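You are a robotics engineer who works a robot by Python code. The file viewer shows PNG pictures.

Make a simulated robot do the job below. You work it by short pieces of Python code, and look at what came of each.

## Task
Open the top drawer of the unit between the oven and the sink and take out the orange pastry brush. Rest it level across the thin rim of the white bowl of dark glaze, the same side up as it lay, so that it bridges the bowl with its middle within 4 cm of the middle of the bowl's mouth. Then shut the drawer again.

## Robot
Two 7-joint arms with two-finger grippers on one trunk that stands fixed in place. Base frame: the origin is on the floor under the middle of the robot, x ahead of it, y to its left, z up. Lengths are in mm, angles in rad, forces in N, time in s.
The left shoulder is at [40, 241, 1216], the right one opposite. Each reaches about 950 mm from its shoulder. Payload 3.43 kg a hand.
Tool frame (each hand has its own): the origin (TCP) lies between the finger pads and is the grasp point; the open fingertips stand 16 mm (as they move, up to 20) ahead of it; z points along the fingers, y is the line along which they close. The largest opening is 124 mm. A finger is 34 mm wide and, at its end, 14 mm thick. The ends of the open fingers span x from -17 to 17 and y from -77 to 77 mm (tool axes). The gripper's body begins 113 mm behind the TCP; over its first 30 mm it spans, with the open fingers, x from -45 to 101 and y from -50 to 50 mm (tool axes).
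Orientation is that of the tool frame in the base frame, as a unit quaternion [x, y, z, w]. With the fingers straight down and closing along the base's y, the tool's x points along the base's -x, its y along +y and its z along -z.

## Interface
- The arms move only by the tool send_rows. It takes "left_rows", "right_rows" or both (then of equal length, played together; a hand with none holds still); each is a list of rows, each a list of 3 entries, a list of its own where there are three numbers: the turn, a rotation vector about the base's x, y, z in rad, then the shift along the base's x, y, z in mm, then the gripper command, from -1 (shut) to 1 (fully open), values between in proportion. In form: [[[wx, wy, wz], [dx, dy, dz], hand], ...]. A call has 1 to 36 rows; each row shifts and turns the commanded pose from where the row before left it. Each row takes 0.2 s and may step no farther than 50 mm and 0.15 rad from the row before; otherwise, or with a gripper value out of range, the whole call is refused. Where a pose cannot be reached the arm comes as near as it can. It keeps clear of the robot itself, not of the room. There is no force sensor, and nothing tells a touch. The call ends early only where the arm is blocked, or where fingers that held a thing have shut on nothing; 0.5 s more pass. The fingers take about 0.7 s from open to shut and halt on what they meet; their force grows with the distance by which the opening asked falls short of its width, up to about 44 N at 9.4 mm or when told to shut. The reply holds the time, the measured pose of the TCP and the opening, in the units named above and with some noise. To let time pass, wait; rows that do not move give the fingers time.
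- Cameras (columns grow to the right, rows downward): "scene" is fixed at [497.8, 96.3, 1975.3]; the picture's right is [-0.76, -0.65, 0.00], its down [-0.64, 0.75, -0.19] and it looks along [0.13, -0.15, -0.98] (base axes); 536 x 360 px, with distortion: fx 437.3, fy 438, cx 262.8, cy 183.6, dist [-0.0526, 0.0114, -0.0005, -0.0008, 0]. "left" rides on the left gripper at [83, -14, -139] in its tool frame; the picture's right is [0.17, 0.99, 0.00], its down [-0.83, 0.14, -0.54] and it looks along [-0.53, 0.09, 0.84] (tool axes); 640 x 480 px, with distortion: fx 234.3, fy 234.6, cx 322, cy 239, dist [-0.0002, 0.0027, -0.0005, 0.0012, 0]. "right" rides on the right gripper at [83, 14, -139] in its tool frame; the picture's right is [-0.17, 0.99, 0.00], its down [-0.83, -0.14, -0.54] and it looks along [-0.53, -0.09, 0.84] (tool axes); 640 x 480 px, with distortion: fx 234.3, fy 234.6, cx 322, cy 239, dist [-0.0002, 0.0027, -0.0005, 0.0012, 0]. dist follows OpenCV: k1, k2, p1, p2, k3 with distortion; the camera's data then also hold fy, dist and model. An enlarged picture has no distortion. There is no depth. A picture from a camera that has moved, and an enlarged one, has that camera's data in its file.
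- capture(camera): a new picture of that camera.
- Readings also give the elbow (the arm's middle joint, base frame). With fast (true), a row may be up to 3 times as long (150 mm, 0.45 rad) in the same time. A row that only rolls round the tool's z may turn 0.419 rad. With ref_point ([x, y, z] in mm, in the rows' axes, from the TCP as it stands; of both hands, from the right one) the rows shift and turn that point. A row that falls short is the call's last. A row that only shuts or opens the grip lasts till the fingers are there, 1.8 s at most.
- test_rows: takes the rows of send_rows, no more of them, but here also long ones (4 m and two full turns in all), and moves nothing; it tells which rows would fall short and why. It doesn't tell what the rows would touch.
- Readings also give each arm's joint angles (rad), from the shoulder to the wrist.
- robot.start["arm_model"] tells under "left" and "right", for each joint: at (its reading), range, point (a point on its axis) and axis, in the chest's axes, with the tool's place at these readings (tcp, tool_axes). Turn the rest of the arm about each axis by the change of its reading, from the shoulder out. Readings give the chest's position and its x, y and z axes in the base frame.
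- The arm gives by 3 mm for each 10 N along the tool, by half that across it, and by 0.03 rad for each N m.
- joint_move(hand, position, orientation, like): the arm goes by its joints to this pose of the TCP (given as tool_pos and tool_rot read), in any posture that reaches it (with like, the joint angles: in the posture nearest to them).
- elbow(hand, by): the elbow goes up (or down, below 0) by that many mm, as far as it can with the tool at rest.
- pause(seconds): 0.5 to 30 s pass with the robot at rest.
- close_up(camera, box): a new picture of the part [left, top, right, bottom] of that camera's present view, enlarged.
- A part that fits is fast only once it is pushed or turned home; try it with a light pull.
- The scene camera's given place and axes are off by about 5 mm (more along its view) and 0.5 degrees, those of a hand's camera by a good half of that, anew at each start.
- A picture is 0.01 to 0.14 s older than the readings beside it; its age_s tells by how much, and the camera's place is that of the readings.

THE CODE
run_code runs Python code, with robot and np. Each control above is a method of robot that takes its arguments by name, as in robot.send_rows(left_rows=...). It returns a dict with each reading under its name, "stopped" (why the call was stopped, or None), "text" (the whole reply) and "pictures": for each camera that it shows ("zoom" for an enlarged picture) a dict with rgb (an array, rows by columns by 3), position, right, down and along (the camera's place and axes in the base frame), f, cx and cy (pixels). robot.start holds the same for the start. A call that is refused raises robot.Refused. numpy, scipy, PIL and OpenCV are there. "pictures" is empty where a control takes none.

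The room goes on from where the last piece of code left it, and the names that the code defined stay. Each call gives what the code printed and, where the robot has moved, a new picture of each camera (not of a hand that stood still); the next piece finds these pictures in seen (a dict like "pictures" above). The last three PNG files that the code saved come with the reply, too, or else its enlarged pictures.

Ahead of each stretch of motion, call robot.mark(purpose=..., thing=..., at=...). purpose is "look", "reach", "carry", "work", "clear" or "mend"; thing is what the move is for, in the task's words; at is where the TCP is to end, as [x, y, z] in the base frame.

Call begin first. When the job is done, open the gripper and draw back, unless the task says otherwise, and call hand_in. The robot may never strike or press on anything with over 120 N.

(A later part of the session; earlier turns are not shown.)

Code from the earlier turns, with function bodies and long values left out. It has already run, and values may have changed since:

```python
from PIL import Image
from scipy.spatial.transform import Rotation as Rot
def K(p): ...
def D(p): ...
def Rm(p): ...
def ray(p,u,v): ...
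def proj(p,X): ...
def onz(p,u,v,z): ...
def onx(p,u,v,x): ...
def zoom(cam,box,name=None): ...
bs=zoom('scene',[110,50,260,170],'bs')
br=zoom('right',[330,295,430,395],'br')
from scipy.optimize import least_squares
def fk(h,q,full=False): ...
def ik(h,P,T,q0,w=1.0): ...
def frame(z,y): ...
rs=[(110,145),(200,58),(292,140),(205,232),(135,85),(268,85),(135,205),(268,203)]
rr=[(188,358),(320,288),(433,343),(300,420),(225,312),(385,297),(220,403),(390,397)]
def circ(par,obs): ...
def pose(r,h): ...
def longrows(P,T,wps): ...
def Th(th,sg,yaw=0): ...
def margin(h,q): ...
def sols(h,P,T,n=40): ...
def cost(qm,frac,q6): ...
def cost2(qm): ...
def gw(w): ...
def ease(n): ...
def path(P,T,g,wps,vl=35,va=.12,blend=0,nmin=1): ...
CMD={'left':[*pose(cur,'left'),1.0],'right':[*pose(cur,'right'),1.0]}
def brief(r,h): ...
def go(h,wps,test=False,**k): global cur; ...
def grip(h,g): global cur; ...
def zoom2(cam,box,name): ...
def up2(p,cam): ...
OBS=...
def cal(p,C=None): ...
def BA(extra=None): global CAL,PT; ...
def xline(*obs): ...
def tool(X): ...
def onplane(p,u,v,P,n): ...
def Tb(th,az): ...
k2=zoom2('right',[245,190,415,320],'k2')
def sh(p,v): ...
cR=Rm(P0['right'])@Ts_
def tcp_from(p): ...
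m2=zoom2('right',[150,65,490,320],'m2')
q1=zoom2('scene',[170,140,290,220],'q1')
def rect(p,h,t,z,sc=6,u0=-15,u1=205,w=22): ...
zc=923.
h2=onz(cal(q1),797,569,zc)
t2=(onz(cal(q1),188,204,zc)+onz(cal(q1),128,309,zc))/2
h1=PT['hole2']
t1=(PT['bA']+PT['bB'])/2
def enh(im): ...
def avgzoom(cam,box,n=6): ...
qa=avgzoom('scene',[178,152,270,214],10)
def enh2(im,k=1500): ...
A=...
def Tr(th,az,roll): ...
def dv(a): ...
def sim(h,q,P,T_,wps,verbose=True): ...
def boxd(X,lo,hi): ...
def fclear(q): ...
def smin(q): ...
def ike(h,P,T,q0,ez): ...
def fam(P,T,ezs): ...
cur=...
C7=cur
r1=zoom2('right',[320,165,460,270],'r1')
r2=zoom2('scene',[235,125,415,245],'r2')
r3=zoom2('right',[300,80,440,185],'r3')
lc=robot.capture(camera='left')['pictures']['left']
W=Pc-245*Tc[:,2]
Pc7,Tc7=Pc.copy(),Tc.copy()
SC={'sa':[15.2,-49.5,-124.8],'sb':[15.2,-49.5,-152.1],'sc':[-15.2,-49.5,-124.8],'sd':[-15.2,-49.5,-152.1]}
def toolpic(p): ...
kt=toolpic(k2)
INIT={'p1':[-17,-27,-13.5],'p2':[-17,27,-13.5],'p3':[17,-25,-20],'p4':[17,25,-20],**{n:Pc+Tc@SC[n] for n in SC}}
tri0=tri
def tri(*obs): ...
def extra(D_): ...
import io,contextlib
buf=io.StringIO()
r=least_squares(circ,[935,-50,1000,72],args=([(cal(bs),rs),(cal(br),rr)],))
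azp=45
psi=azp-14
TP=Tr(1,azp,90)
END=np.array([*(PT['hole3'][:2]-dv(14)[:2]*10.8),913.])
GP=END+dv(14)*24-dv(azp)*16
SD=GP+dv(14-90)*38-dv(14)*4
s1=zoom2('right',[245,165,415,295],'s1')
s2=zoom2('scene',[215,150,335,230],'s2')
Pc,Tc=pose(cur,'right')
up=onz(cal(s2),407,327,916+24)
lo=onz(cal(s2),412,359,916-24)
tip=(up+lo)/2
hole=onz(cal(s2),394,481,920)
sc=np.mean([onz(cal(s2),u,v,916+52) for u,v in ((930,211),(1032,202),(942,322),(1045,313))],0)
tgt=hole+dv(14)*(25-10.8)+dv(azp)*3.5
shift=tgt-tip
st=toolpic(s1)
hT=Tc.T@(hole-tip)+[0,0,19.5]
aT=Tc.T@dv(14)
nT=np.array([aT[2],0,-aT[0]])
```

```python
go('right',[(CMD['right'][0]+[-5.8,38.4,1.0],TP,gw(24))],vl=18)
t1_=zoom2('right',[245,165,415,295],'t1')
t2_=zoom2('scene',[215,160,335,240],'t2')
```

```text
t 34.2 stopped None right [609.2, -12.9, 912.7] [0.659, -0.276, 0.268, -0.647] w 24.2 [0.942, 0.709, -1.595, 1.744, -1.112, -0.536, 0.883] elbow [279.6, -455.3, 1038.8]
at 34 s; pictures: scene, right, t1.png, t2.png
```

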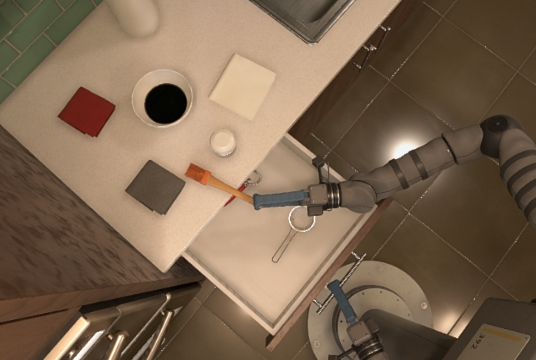

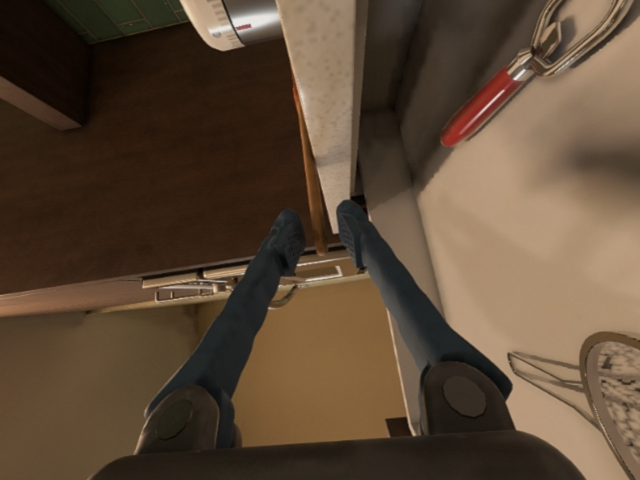

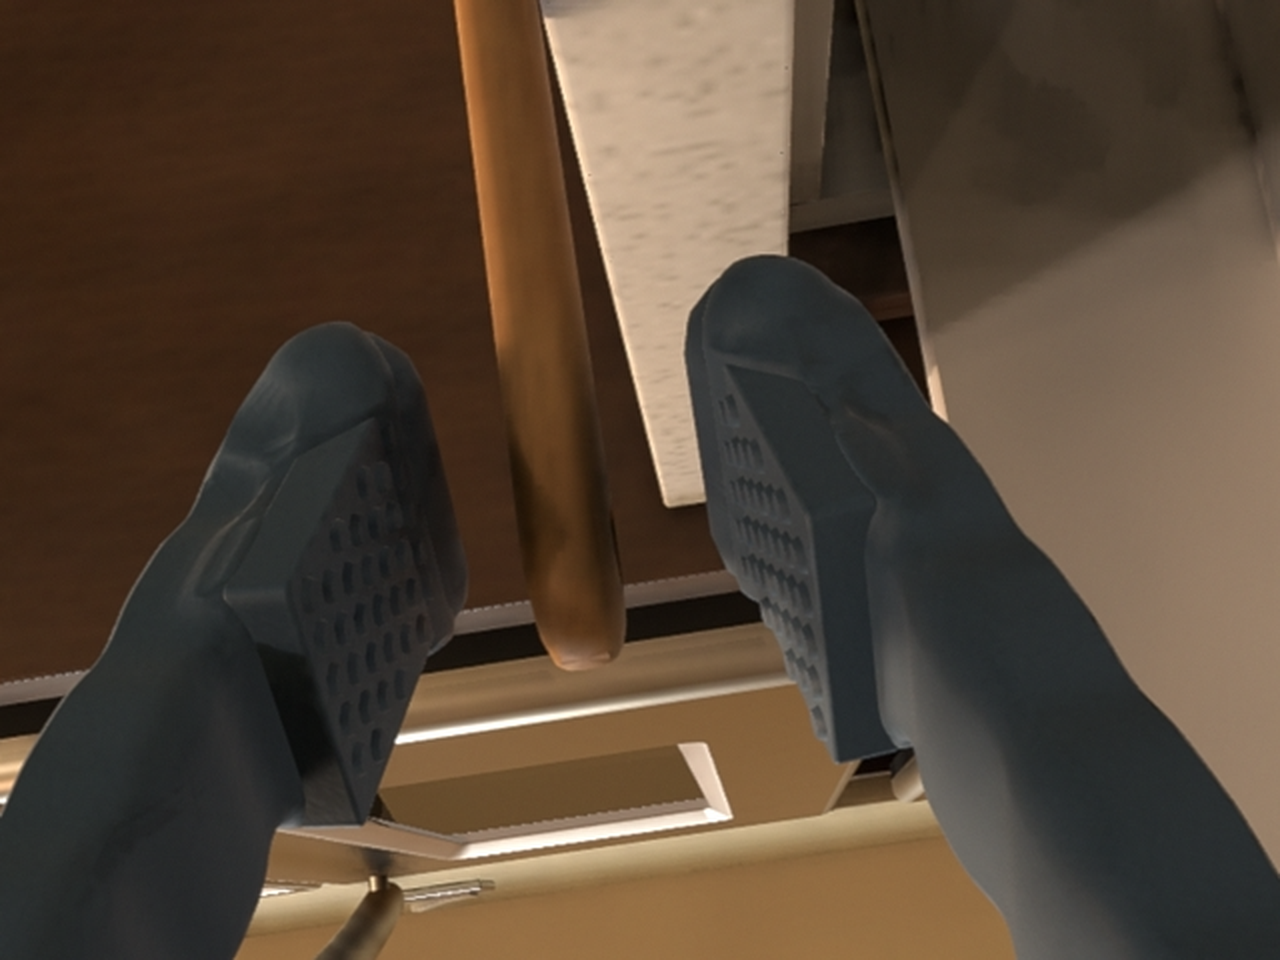

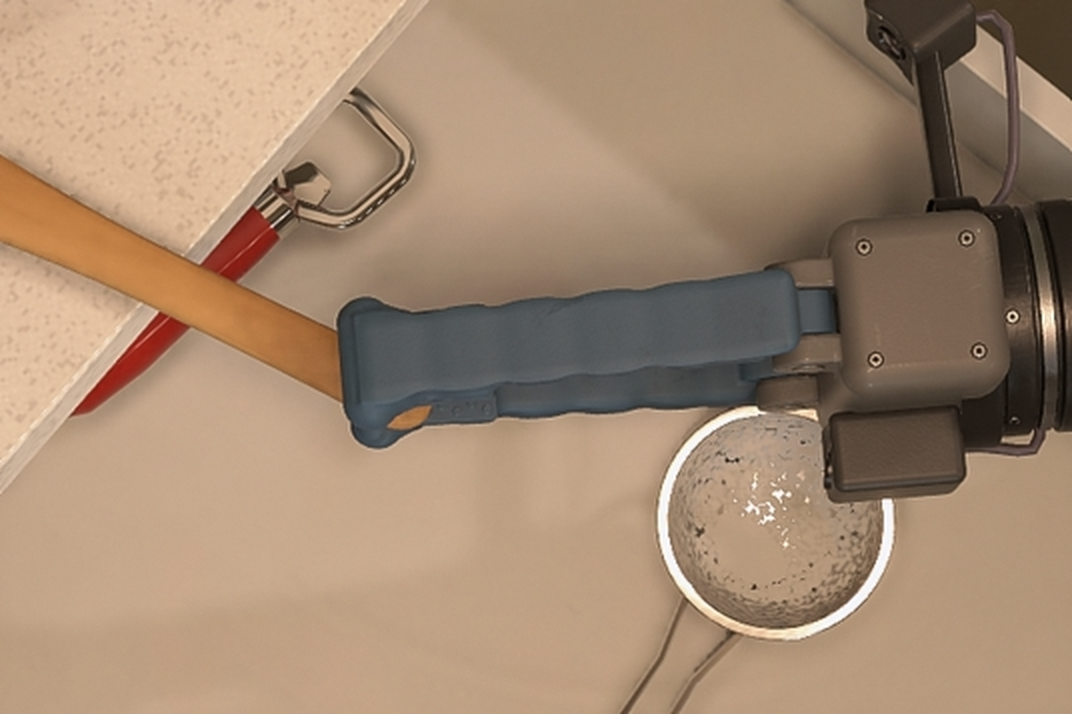

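```python
dlt=dv(14)*1.5+[0,0,1.7]
cur=robot.send_rows(right_rows=[[[0,0,0],dlt.tolist(),gw(18)],[[0,0,0],[0,0,0],gw(12)],[[0,0,0],[0,0,0],-1]]);brief(cur,'right')
CMD['right'][0]=CMD['right'][0]+dlt;CMD['right'][2]=-1;GR2=cur
u1=zoom2('right',[245,165,415,295],'u1')
u2=zoom2('scene',[175,140,325,240],'u2')
u3=zoom2('right',[180,60,460,270],'u3')
```

```text
t 35.2 stopped None right [611.8, -10.5, 916.1] [0.659, -0.276, 0.267, -0.647] w 9.2 [0.948, 0.705, -1.595, 1.742, -1.1, -0.532, 0.873] elbow [283.9, -453.5, 1037.8]
at 35 s; pictures: scene, right, u1.png, u2.png, u3.png
```

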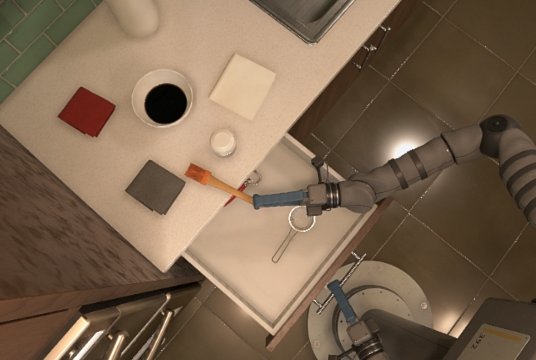

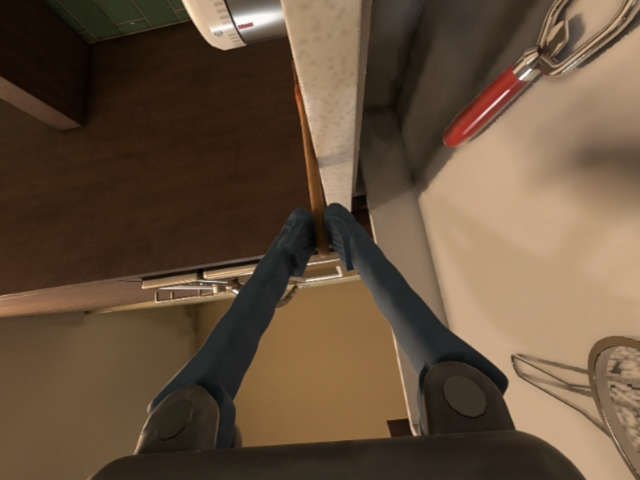

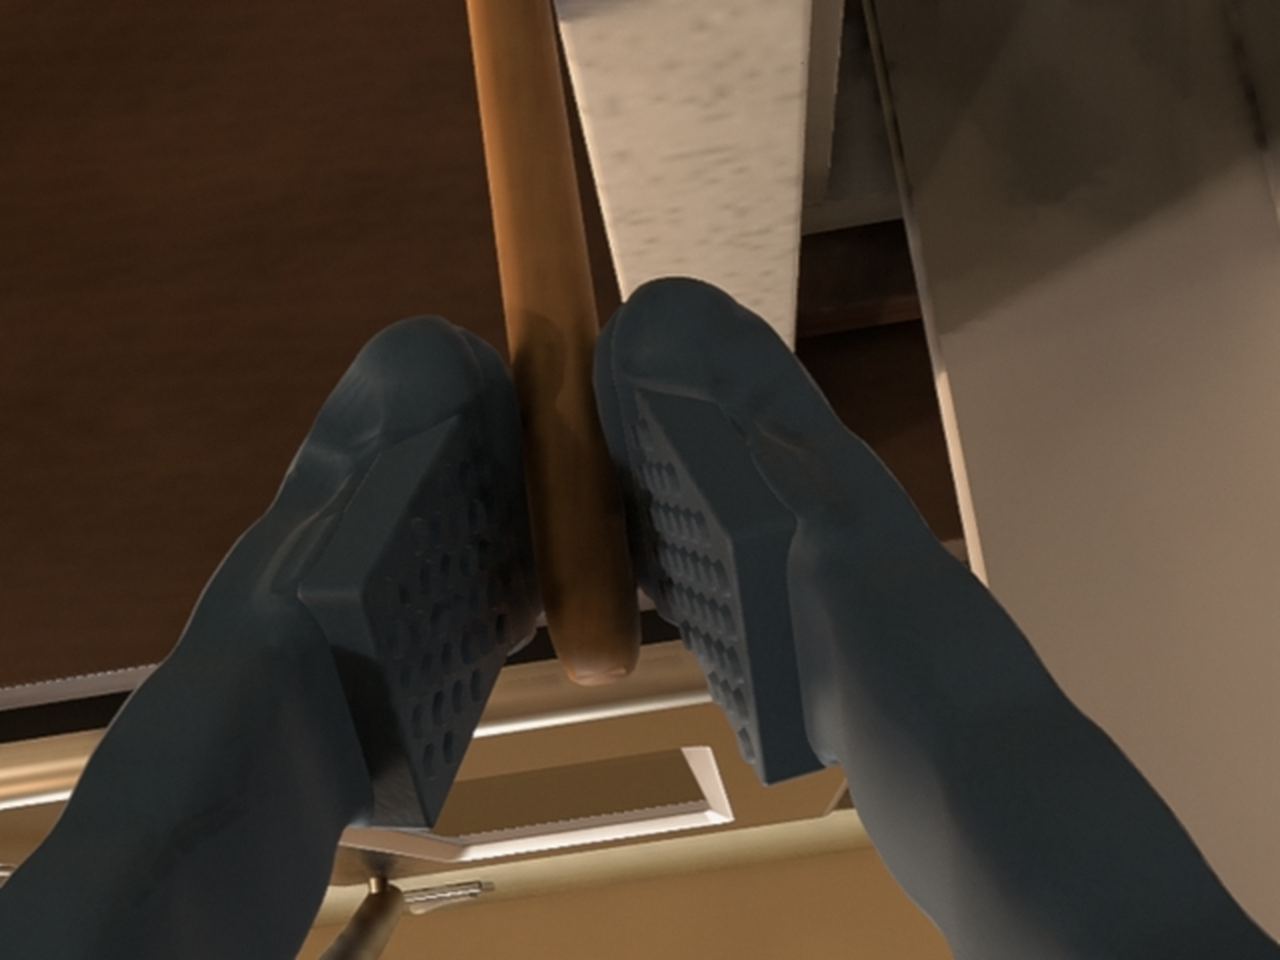

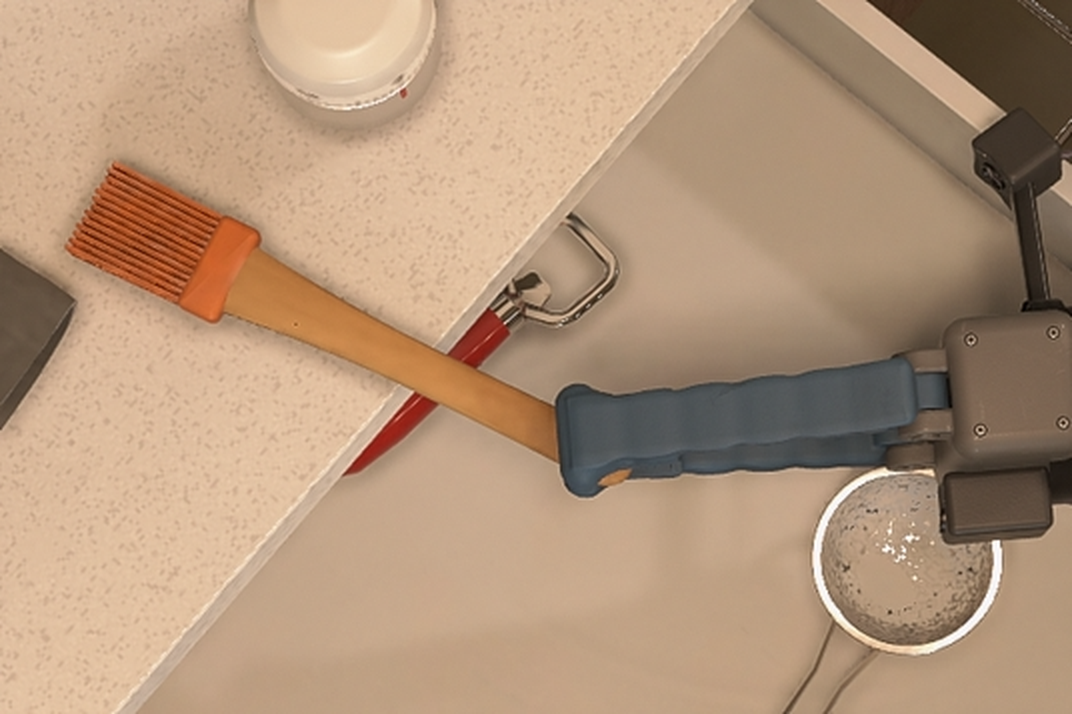

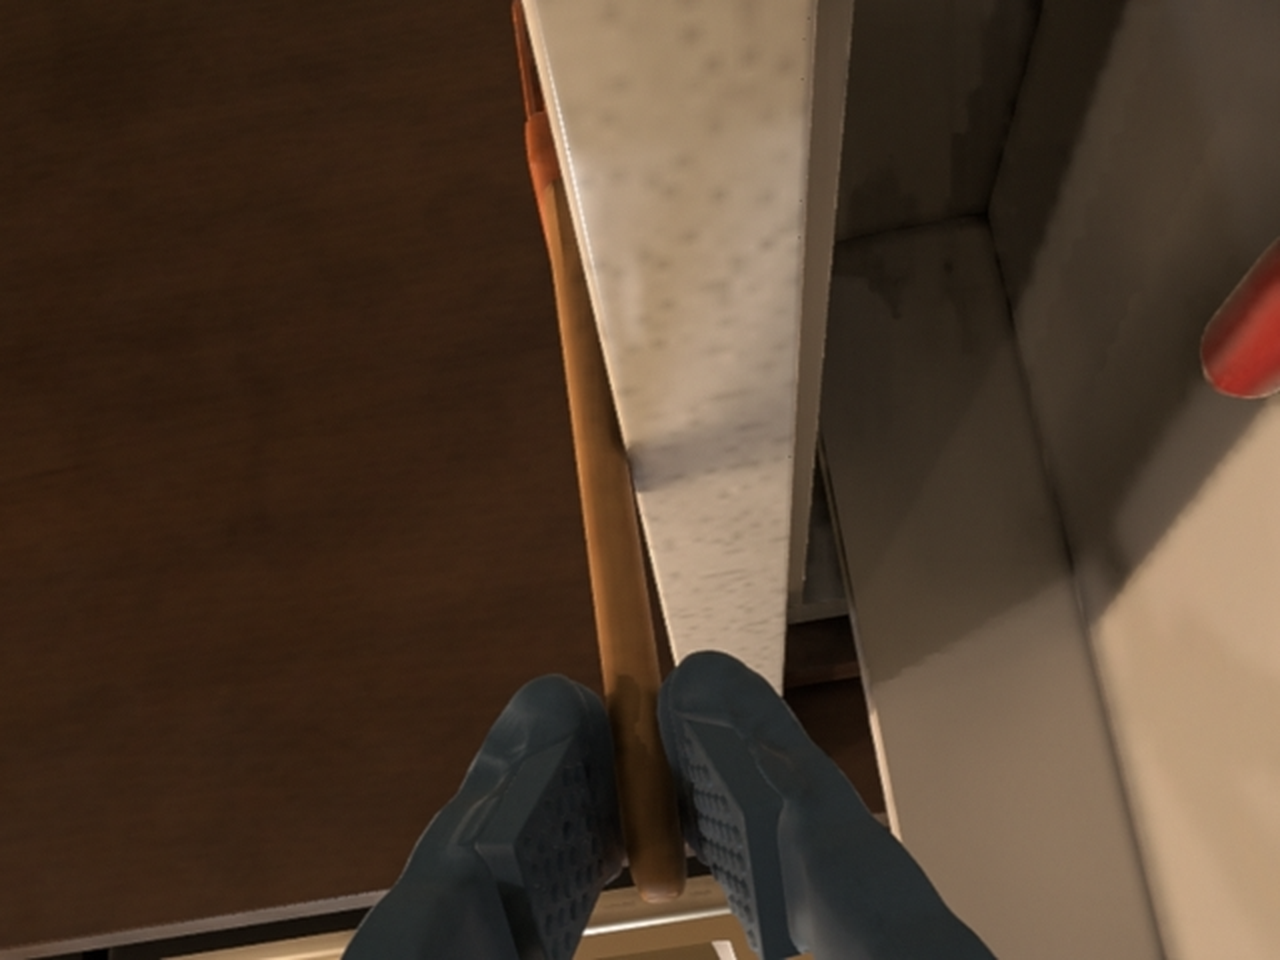

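```python
robot.mark(purpose='mend',thing='orange pastry brush',at=[760,-70,1030])
GP2=CMD['right'][0].copy()
go('right',[(GP2+[0,0,28],TP,-1)],vl=16)
v1=zoom2('right',[245,165,415,295],'v1')
v3=zoom2('right',[160,30,480,270],'v3')
v2=zoom2('scene',[175,140,325,240],'v2')
B=np.array([949,-43.3,980.5]);azb=22
TB=Tr(0,azb,-90);PB=B-dv(azb+psi)*(111-25)-dv(azb)*16+[0,0,5]
wps=[(GP2+[25,-5,75],Tr(0,42,70),-1),(np.array([700,-45,1015.]),Tr(0,32,-10),-1),(np.array([770,-75,1025.]),Tr(0,24,-90),-1),(PB+[0,0,30],TB,-1),(PB,TB,-1),(PB-dv(azb)*50,TB,-1)]
Q=sim('right',cur['right_joint angles'],*CMD['right'][:2],wps);print([fclear(q) for q in Q]);print('timer in tool',TB.T@(np.array([768.5,-59,969])-PB))
print(robot.test_rows(right_rows=longrows(*CMD['right'][:2],wps))['text'])
```

```text
t 36.1 stopped None right [609.2, -11.0, 943.3] [0.659, -0.277, 0.267, -0.646] w 9.2 [1.011, 0.731, -1.613, 1.813, -0.96, -0.538, 0.775] elbow [286.5, -461.2, 1056.1]
    [635. -17. 991.] [ 1.18  0.73 -1.72  1.84 -0.78 -0.63  0.42] err 0.0 min q6 0.55 elb [ 311. -462. 1101.] wr [ 453. -181.  991.]
    [ 700.  -45. 1015.] [ 1.57  0.58 -2.16  1.74 -0.49 -0.97 -0.65] err 0.0 min q6 0.67 elb [ 361. -420. 1200.] wr [ 492. -175. 1015.]
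    [ 770.  -75. 1025.] [ 1.8   0.32 -2.55  1.54 -0.24 -1.14 -1.66] err 0.0 min q6 0.99 elb [ 390. -339. 1271.] wr [ 546. -175. 1025.]
    [ 882. -118. 1016.] [ 1.63  0.22 -2.55  0.97 -0.54 -0.81 -1.43] err 0.0 min q6 0.81 elb [ 402. -304. 1212.] wr [ 655. -210. 1015.]
    [ 882. -118.  986.] [ 1.56  0.2  -2.54  0.89 -0.57 -0.83 -1.39] err 0.0 min q6 0.81 elb [ 402. -296. 1186.] wr [ 655. -210.  985.]
    [ 836. -137.  986.] [ 1.64  0.32 -2.53  1.19 -0.48 -0.97 -1.51] err 0.0 min q6 0.85 elb [ 394. -341. 1215.] wr [ 609. -229.  985.]
[(137, 233), (180, 207), (225, 169), (291, 102), (270, 73), (250, 96)]
timer in tool [ 97.353 -16.5   -83.522]
every row is in reach
at 36 s; pictures: scene, right, v1.png, v3.png, v2.png
```

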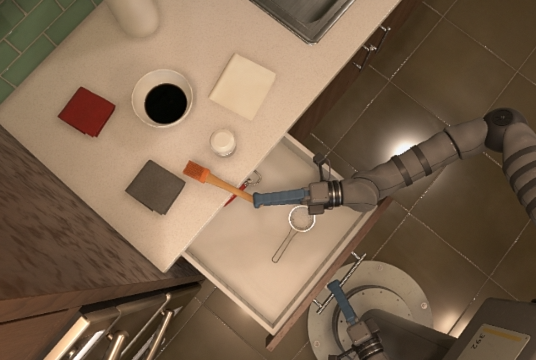

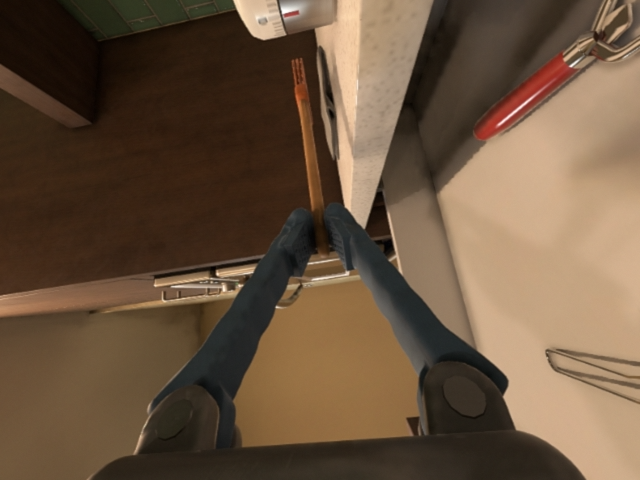

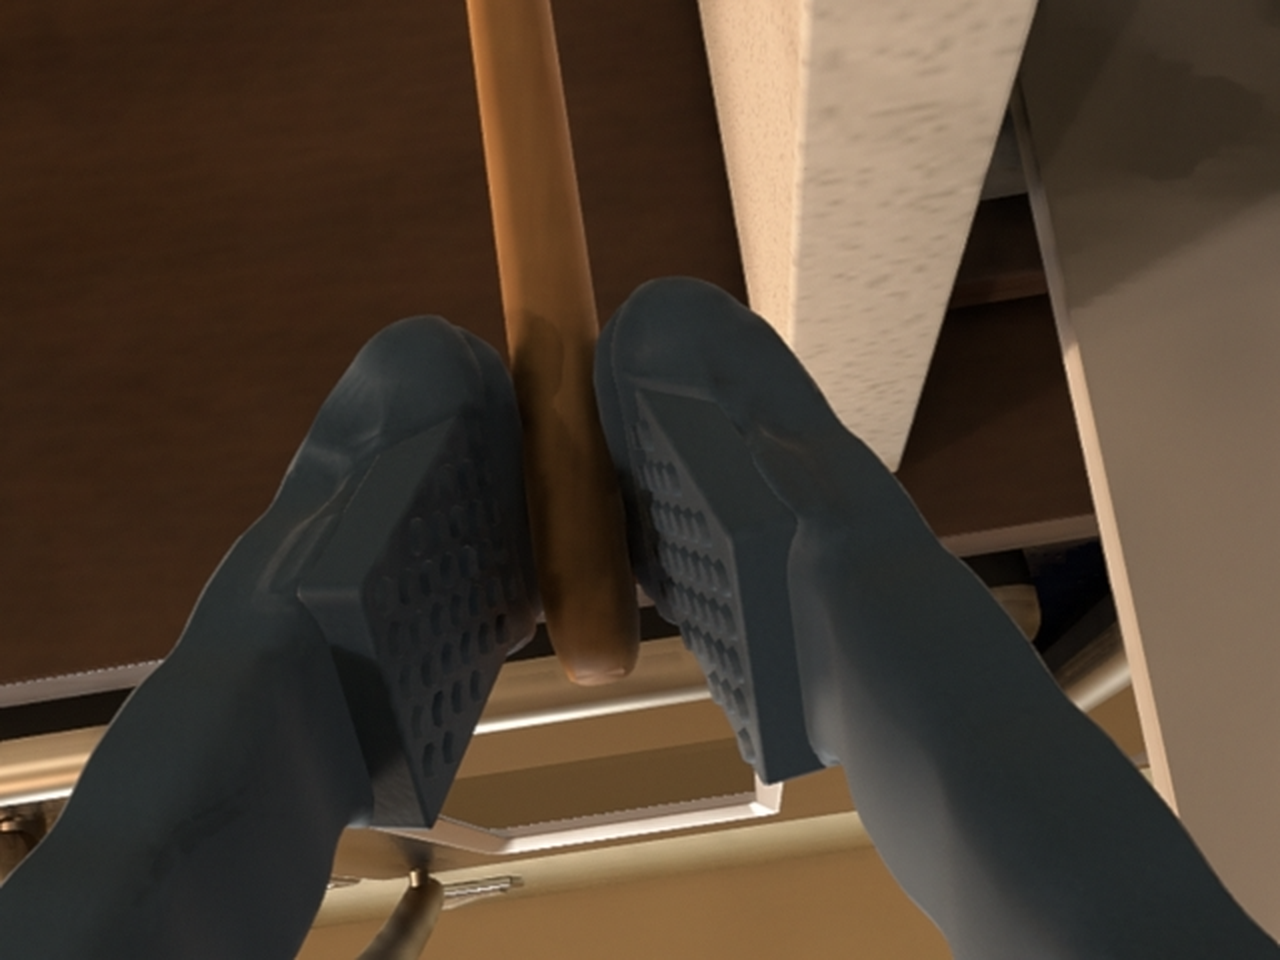

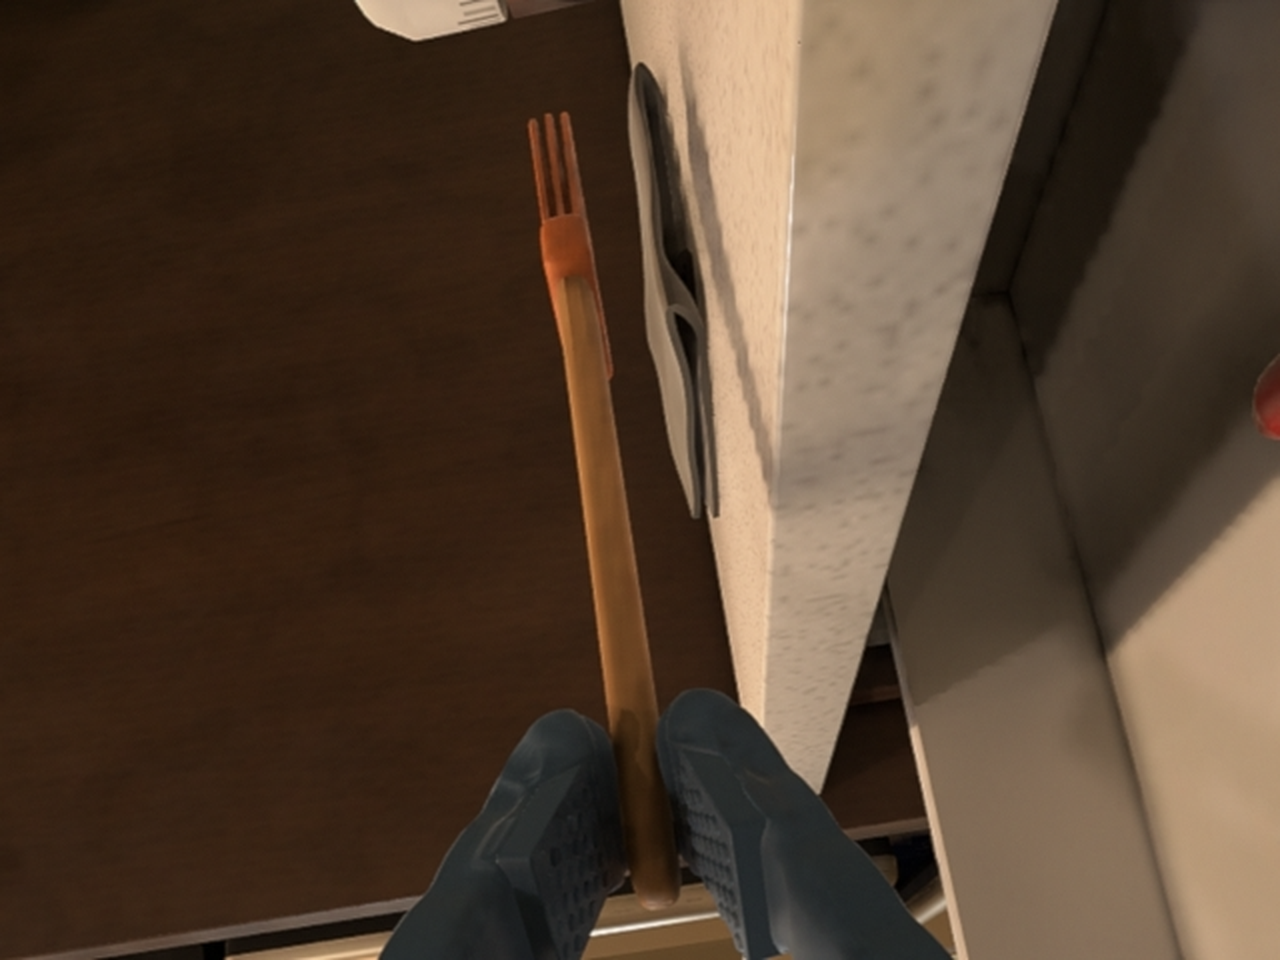

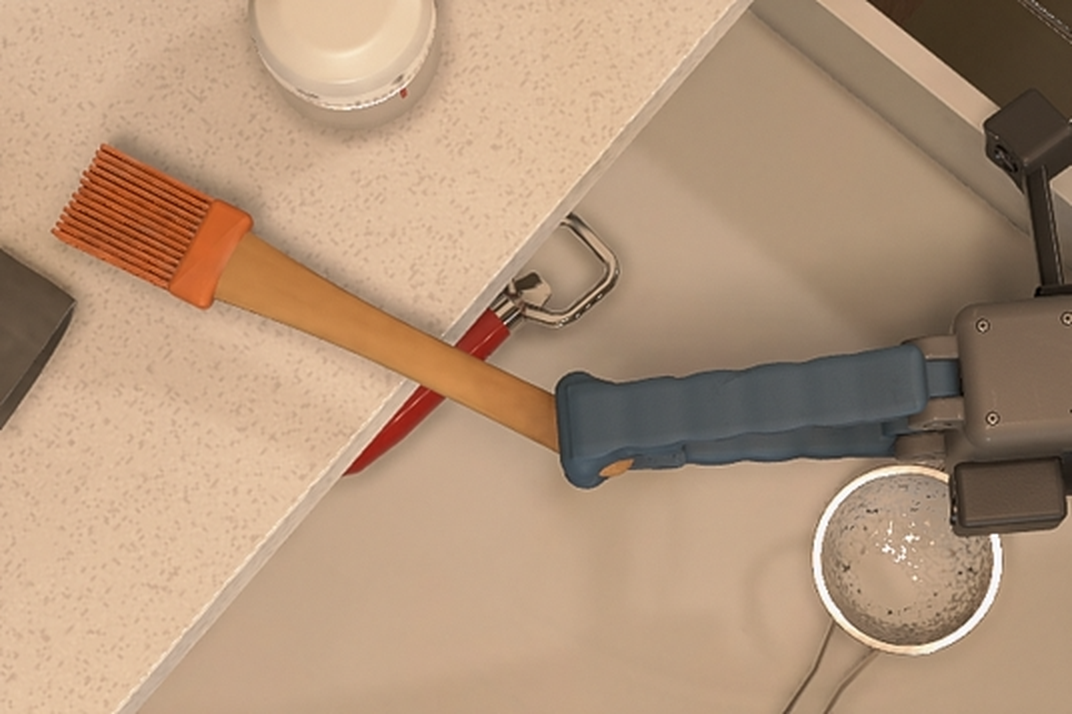

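```python
PM=np.array([690,-40,1010.])
go('right',[(PM,Tr(0,32,55),-1),(PM,Tr(0,32,-20),-1),(PM,Tr(0,32,-90),-1)],vl=22,va=.145)
w3=zoom2('right',[160,30,480,270],'w3')
w2=zoom2('scene',[130,130,280,230],'w2')
```

```text
t 41.4 stopped None right [690.7, -39.8, 1009.4] [0.343, 0.618, 0.62, 0.342] w 9.2 [1.588, 0.56, -2.204, 1.756, -0.475, -1.023, -2.011] elbow [363.3, -414.4, 1202.3]
at 41 s; pictures: scene, right, w3.png, w2.png
```

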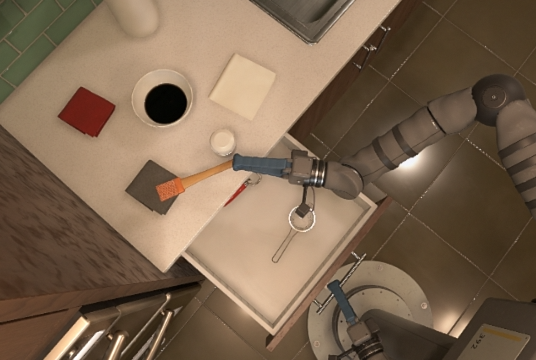

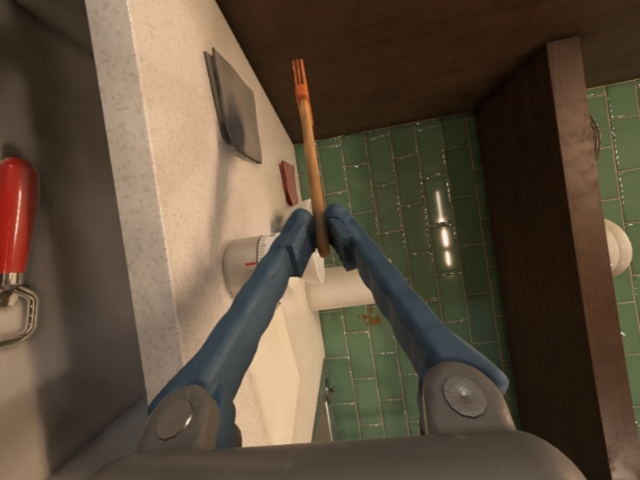

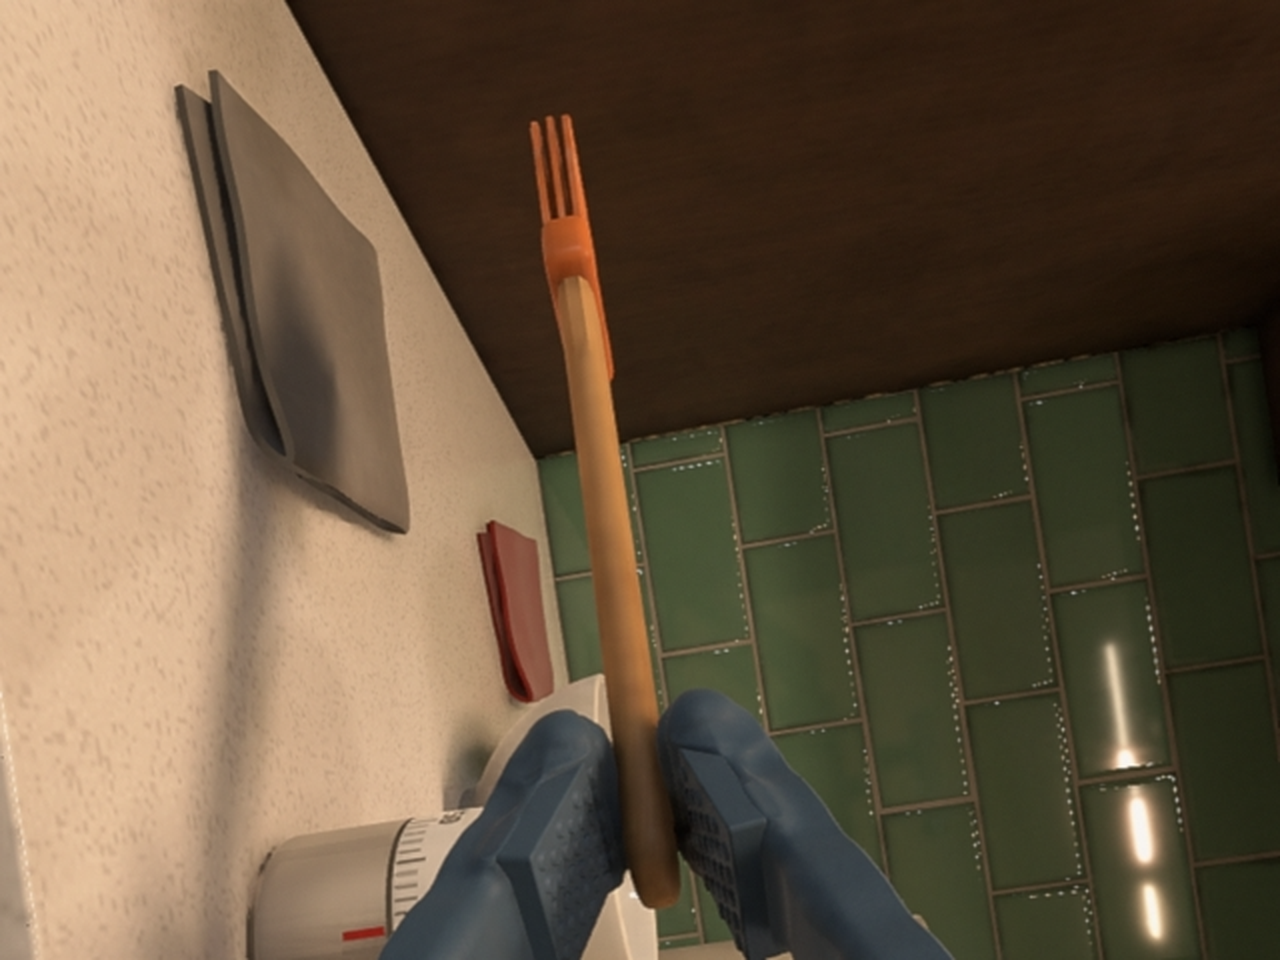

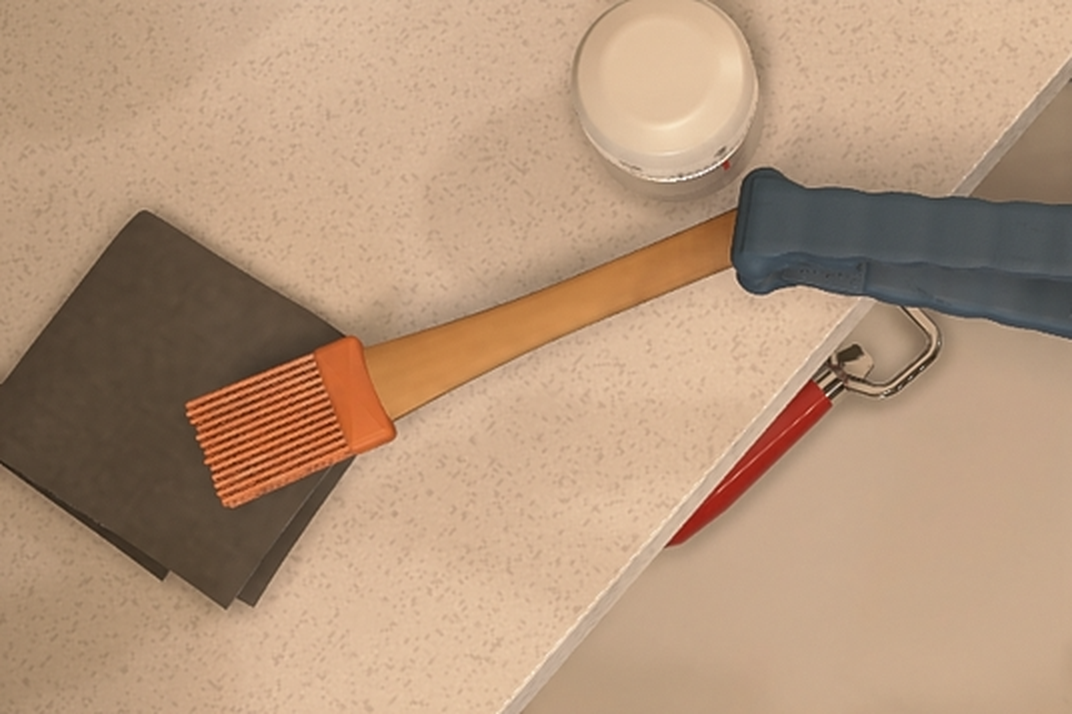

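```python
Pc,Tc=pose(cur,'right');C8=cur
zt=1009.5+4+4.5
tp=(onz(cal(w2),187,404,zt)+onz(cal(w2),221,500,zt))/2;nk=(onz(cal(w2),700,222,zt-4)+onz(cal(w2),716,273,zt-4))/2
a=(tp-nk);a[2]=0;a/=np.linalg.norm(a);print(tp,np.degrees(np.arctan2(a[1],a[0])),tool(tp),tool(onz(cal(w2),737,222,zt+6)))
qb=avgzoom('scene',[150,148,242,210],8)
kw=dict(sc=7,u0=-15,u1=160,w=19)
Image.fromarray(np.vstack([enh2(A[2]),enh2(rect(qb,tp-a*198,tp,zt,**kw)),enh2(A[3])])).save('grain.png')
kw=dict(sc=14,u0=186,u1=203,w=21)
Image.fromarray(np.hstack([rect(m2,h1,t1,778.4,**kw),np.clip(rect(qb,tp-a*198,tp,zt,**kw),0,255).astype(np.uint8),np.clip(rect(qa,h2,t2,zc,**kw),0,255).astype(np.uint8)])).save('br.png')
aT=np.array([np.sin(np.radians(31)),0,np.cos(np.radians(31))]);nT=np.array([aT[2],0,-aT[0]]);c0=np.array([2,0,16.])
wt=toolpic(w3)
for nm,uv,off in (('tip mid',(549,118),17),('tip low',(530,123),17),('root mid',(561,217),16),('neck',(573,280),13),('h lo',(607,680),0),('h hi',(654,674),0),('h lo',(592,570),0),('h hi',(637,564),0)):
    X=onplane(wt,*uv,c0+nT*off,nT);print(nm,X,'s',(X-c0)@aT+26)
```

```text
[ 784.649  133.171 1018.   ] 63.18523285140525 [ 96.7   8.  171.5] [ 1.3 14.6 16.4]
tip mid [109.864  -5.142 162.508] s 207.13632870076162
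tip low [109.656 -10.048 162.163] s 206.7330233347697
root mid [ 88.492  -4.224 128.88 ] s 167.3038544966792
neck [ 76.112  -3.058 114.102] s 148.26057451021398
h lo [12.871 -4.737 34.092] s 47.106521590508024
h hi [12.692  4.371 33.794] s 46.75910285357272
h lo [27.136 -5.921 57.833] s 74.80384442568112
h hi [26.909  3.408 57.455] s 74.363363204602
at 41 s; pictures: grain.png, br.png
```

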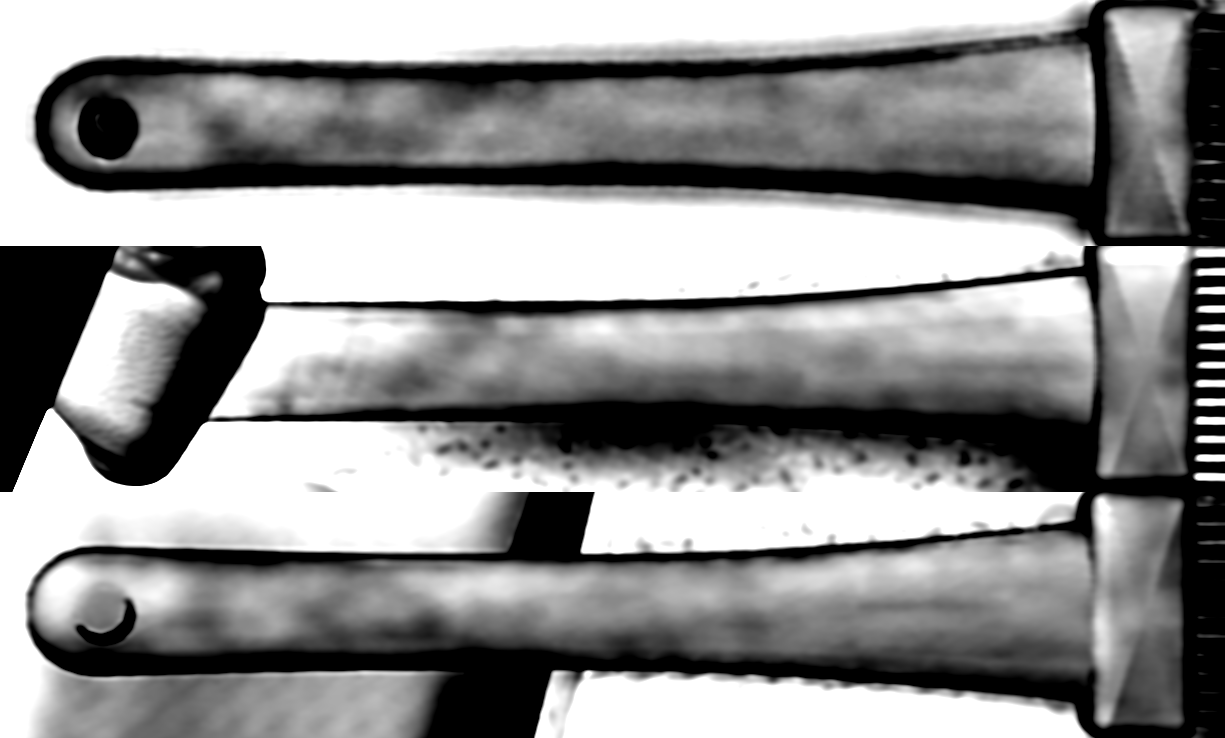

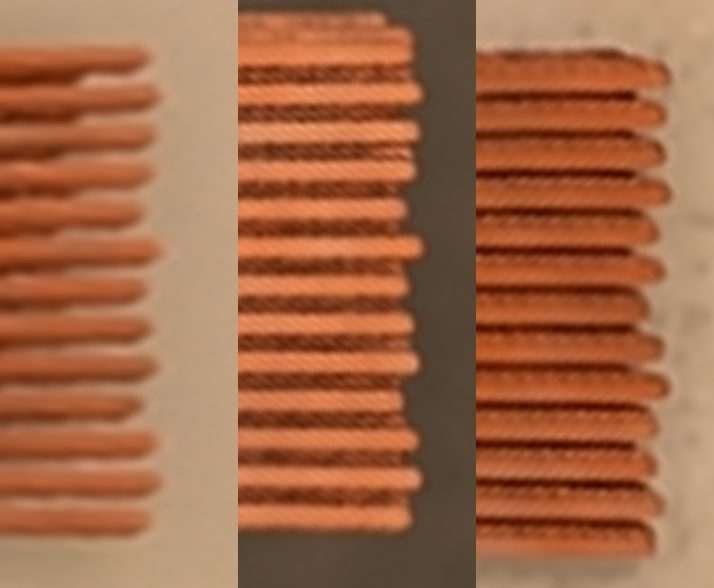

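```python
azb=22;TB=Tr(-1,azb,-90);ab=dv(azb+31.2);lb=dv(azb+31.2+90)
PB=B-ab*(113.5-26)+lb*5-TB@c0;PB[2]=985
print(PB)
robot.mark(purpose='carry',thing='orange pastry brush',at=PB.tolist())
go('right',[(np.array([790,-90,1030.]),Tr(-.5,26,-90),-1),(PB+[-12,-2,32],TB,-1),(PB+[0,0,18],TB,-1)],vl=26,blend=1.0)
x3=zoom2('right',[160,30,480,270],'x3')
x2=zoom2('scene',[95,50,230,140],'x2')
```

```text
[ 878.498 -118.216  985.   ]
t 44.1 stopped None right [879.6, -117.3, 1002.9] [0.392, 0.582, 0.591, 0.398] w 9.2 [1.477, 0.333, -2.159, 0.953, -0.768, -0.682, -1.66] elbow [390.8, -337.2, 1163.3]
at 44 s; pictures: scene, right, x3.png, x2.png
```

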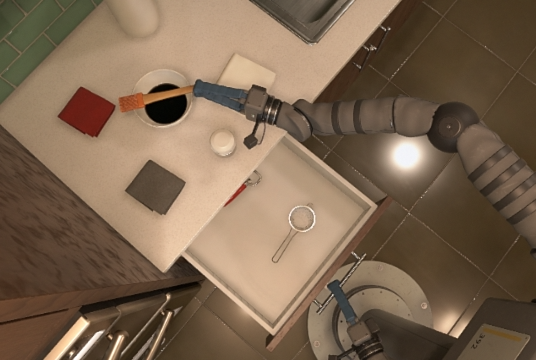

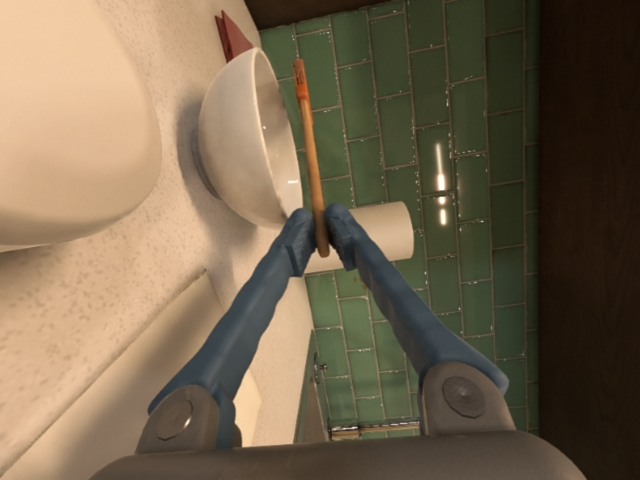

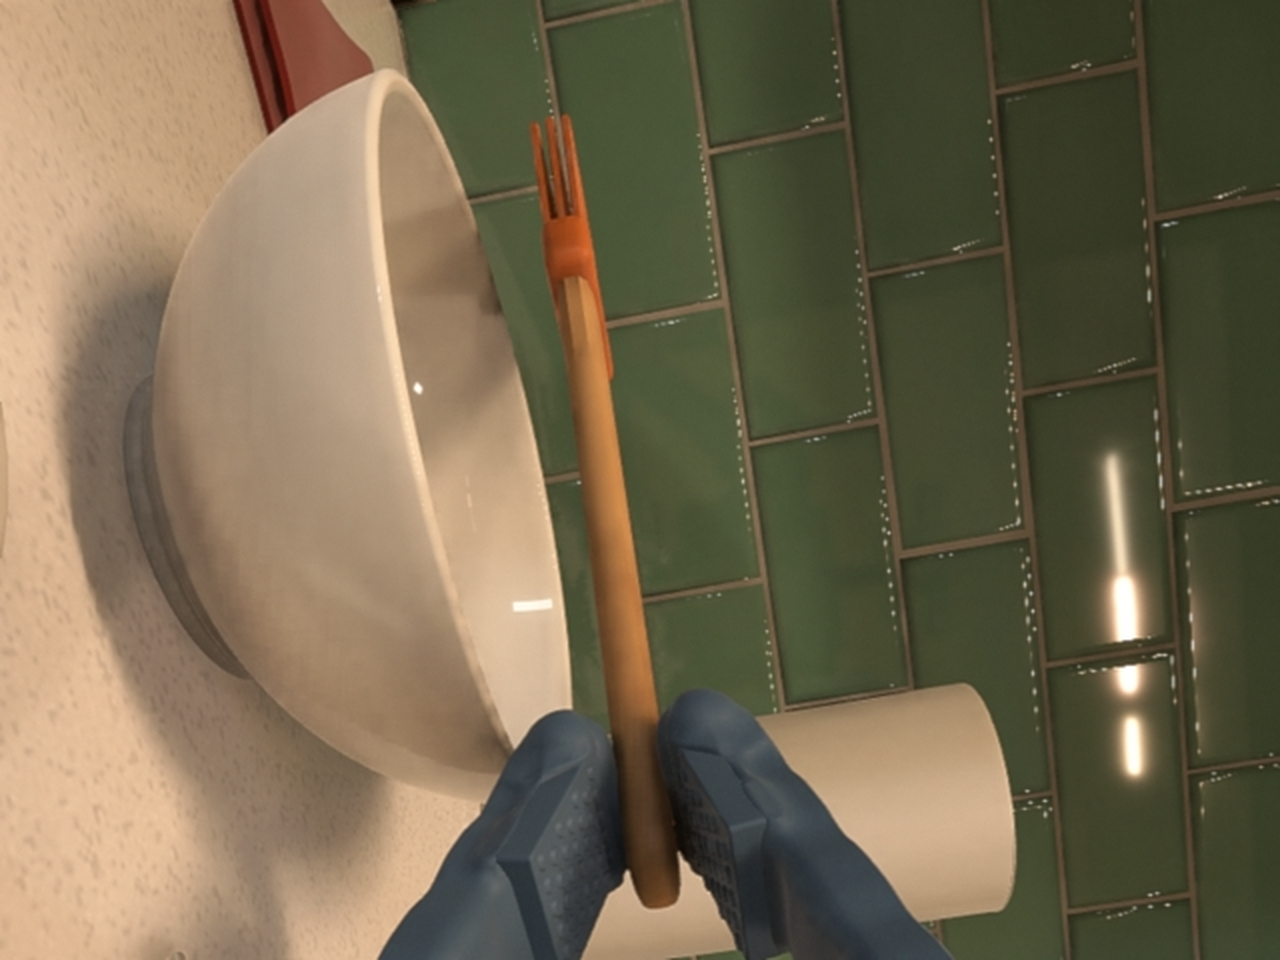

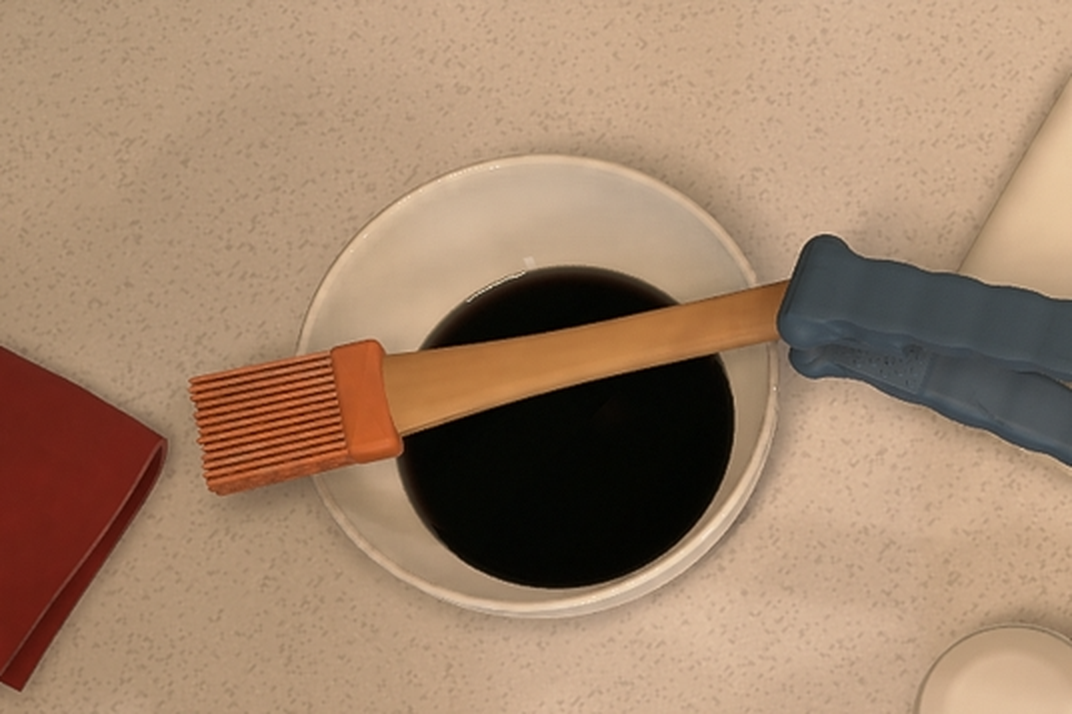

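```python
Pc,Tc=pose(cur,'right');C9=cur
rim_s=[(545,153),(297,352),(350,241),(440,176),(660,180),(745,260),(400,577),(540,611),(660,577),(326,502)]
r=least_squares(lambda p:circ([p[0],p[1],980,p[2]],[(cal(x2),rim_s)]),[949,-43,75]);print('scene rim',r.x,r.fun);Bs=np.array([*r.x[:2],980])
# hand camera, rim centre line
rim_h=[(392,77),(372,140),(376,240),(391,360),(420,500),(451,610),(490,720),(430,125),(472,220),(513,360),(545,500),(562,620),(567,700)]
xt=cal(toolpic(x3))
def rimres(p):
    a=np.linspace(0,2*np.pi,3000);X=np.c_[p[0]+73.6*np.cos(a),p[1]+73.6*np.sin(a),np.full(len(a),p[2])]
    uv=proj(xt,(X-Pc)@Tc);return [np.linalg.norm(uv-q,axis=1).min() for q in rim_h]
r=least_squares(rimres,[949,-43,978],diff_step=2e-4);print('hand rim',r.x,r.fun);Bh=r.x
def rel(X,Bc):X=np.array(X)-Bc;return np.array([X@ab,X@lb,X[2],np.hypot(X[0],X[1])]).round(1)
for nm,pt in (('corner',[13,-10,18]),('corner2',[17,-10,13]),('handle under',c0+aT*14+[0,-4.6,0]),('bristle under',c0+aT*162+[0,-10.0,0]),('tip',c0+aT*183+[0,-10.5,0])):print(nm,rel(Pc+Tc@pt,Bh))
dz=Pc[2]-Bh[2]
for nm,uv,z in (('tipA',(190,381),dz+2),('tipB',(207,484),dz+2),('low finger',(789,357),dz-11),('up finger',(778,315),dz+11)):print(nm,rel(onz(cal(x2),*uv,980+z),Bs))
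```

```text
scene rim [950.038 -44.301  75.074] [-0.066  0.201  0.6    0.046 -0.073 -0.526 -0.307 -0.123  0.894 -0.647]
hand rim [947.543 -46.746 978.019] [0.897 2.395 1.464 0.915 1.556 0.692 0.414 1.066 1.48  0.759 1.388 0.761
 3.019]
corner [-74.9  13.9  15.2  76.2]
corner2 [-77.1  19.9  15.1  79.7]
handle under [-68.4   5.5  20.7  68.6]
bristle under [79.7  5.2 17.3 79.8]
tip [100.7   5.1  17.  100.8]
tipA [ 97.6 -11.2  26.9  98.3]
tipB [ 98.   22.2  26.9 100.5]
low finger [-78.9  16.8  13.9  80.7]
up finger [-80.1  12.7  35.9  81.1]
at 44 s; pictures: none, as the robot has not moved
```

```python
TB2=Rot.from_rotvec(-lb*np.radians(.6)).as_matrix()@TB
go('right',[(CMD['right'][0]-ab*2+[0,0,-18],TB2,-1)],vl=9)
y3=zoom2('right',[160,30,480,270],'y3')
y2=zoom2('scene',[95,50,230,140],'y2')
y1=zoom2('right',[230,35,380,148],'y1')
```

```text
t 44.9 stopped None right [878.7, -118.3, 984.1] [0.392, 0.579, 0.594, 0.398] w 9.2 [1.431, 0.316, -2.152, 0.899, -0.817, -0.702, -1.607] elbow [387.6, -326.5, 1146.9]
at 45 s; pictures: scene, right, y3.png, y2.png, y1.png
```

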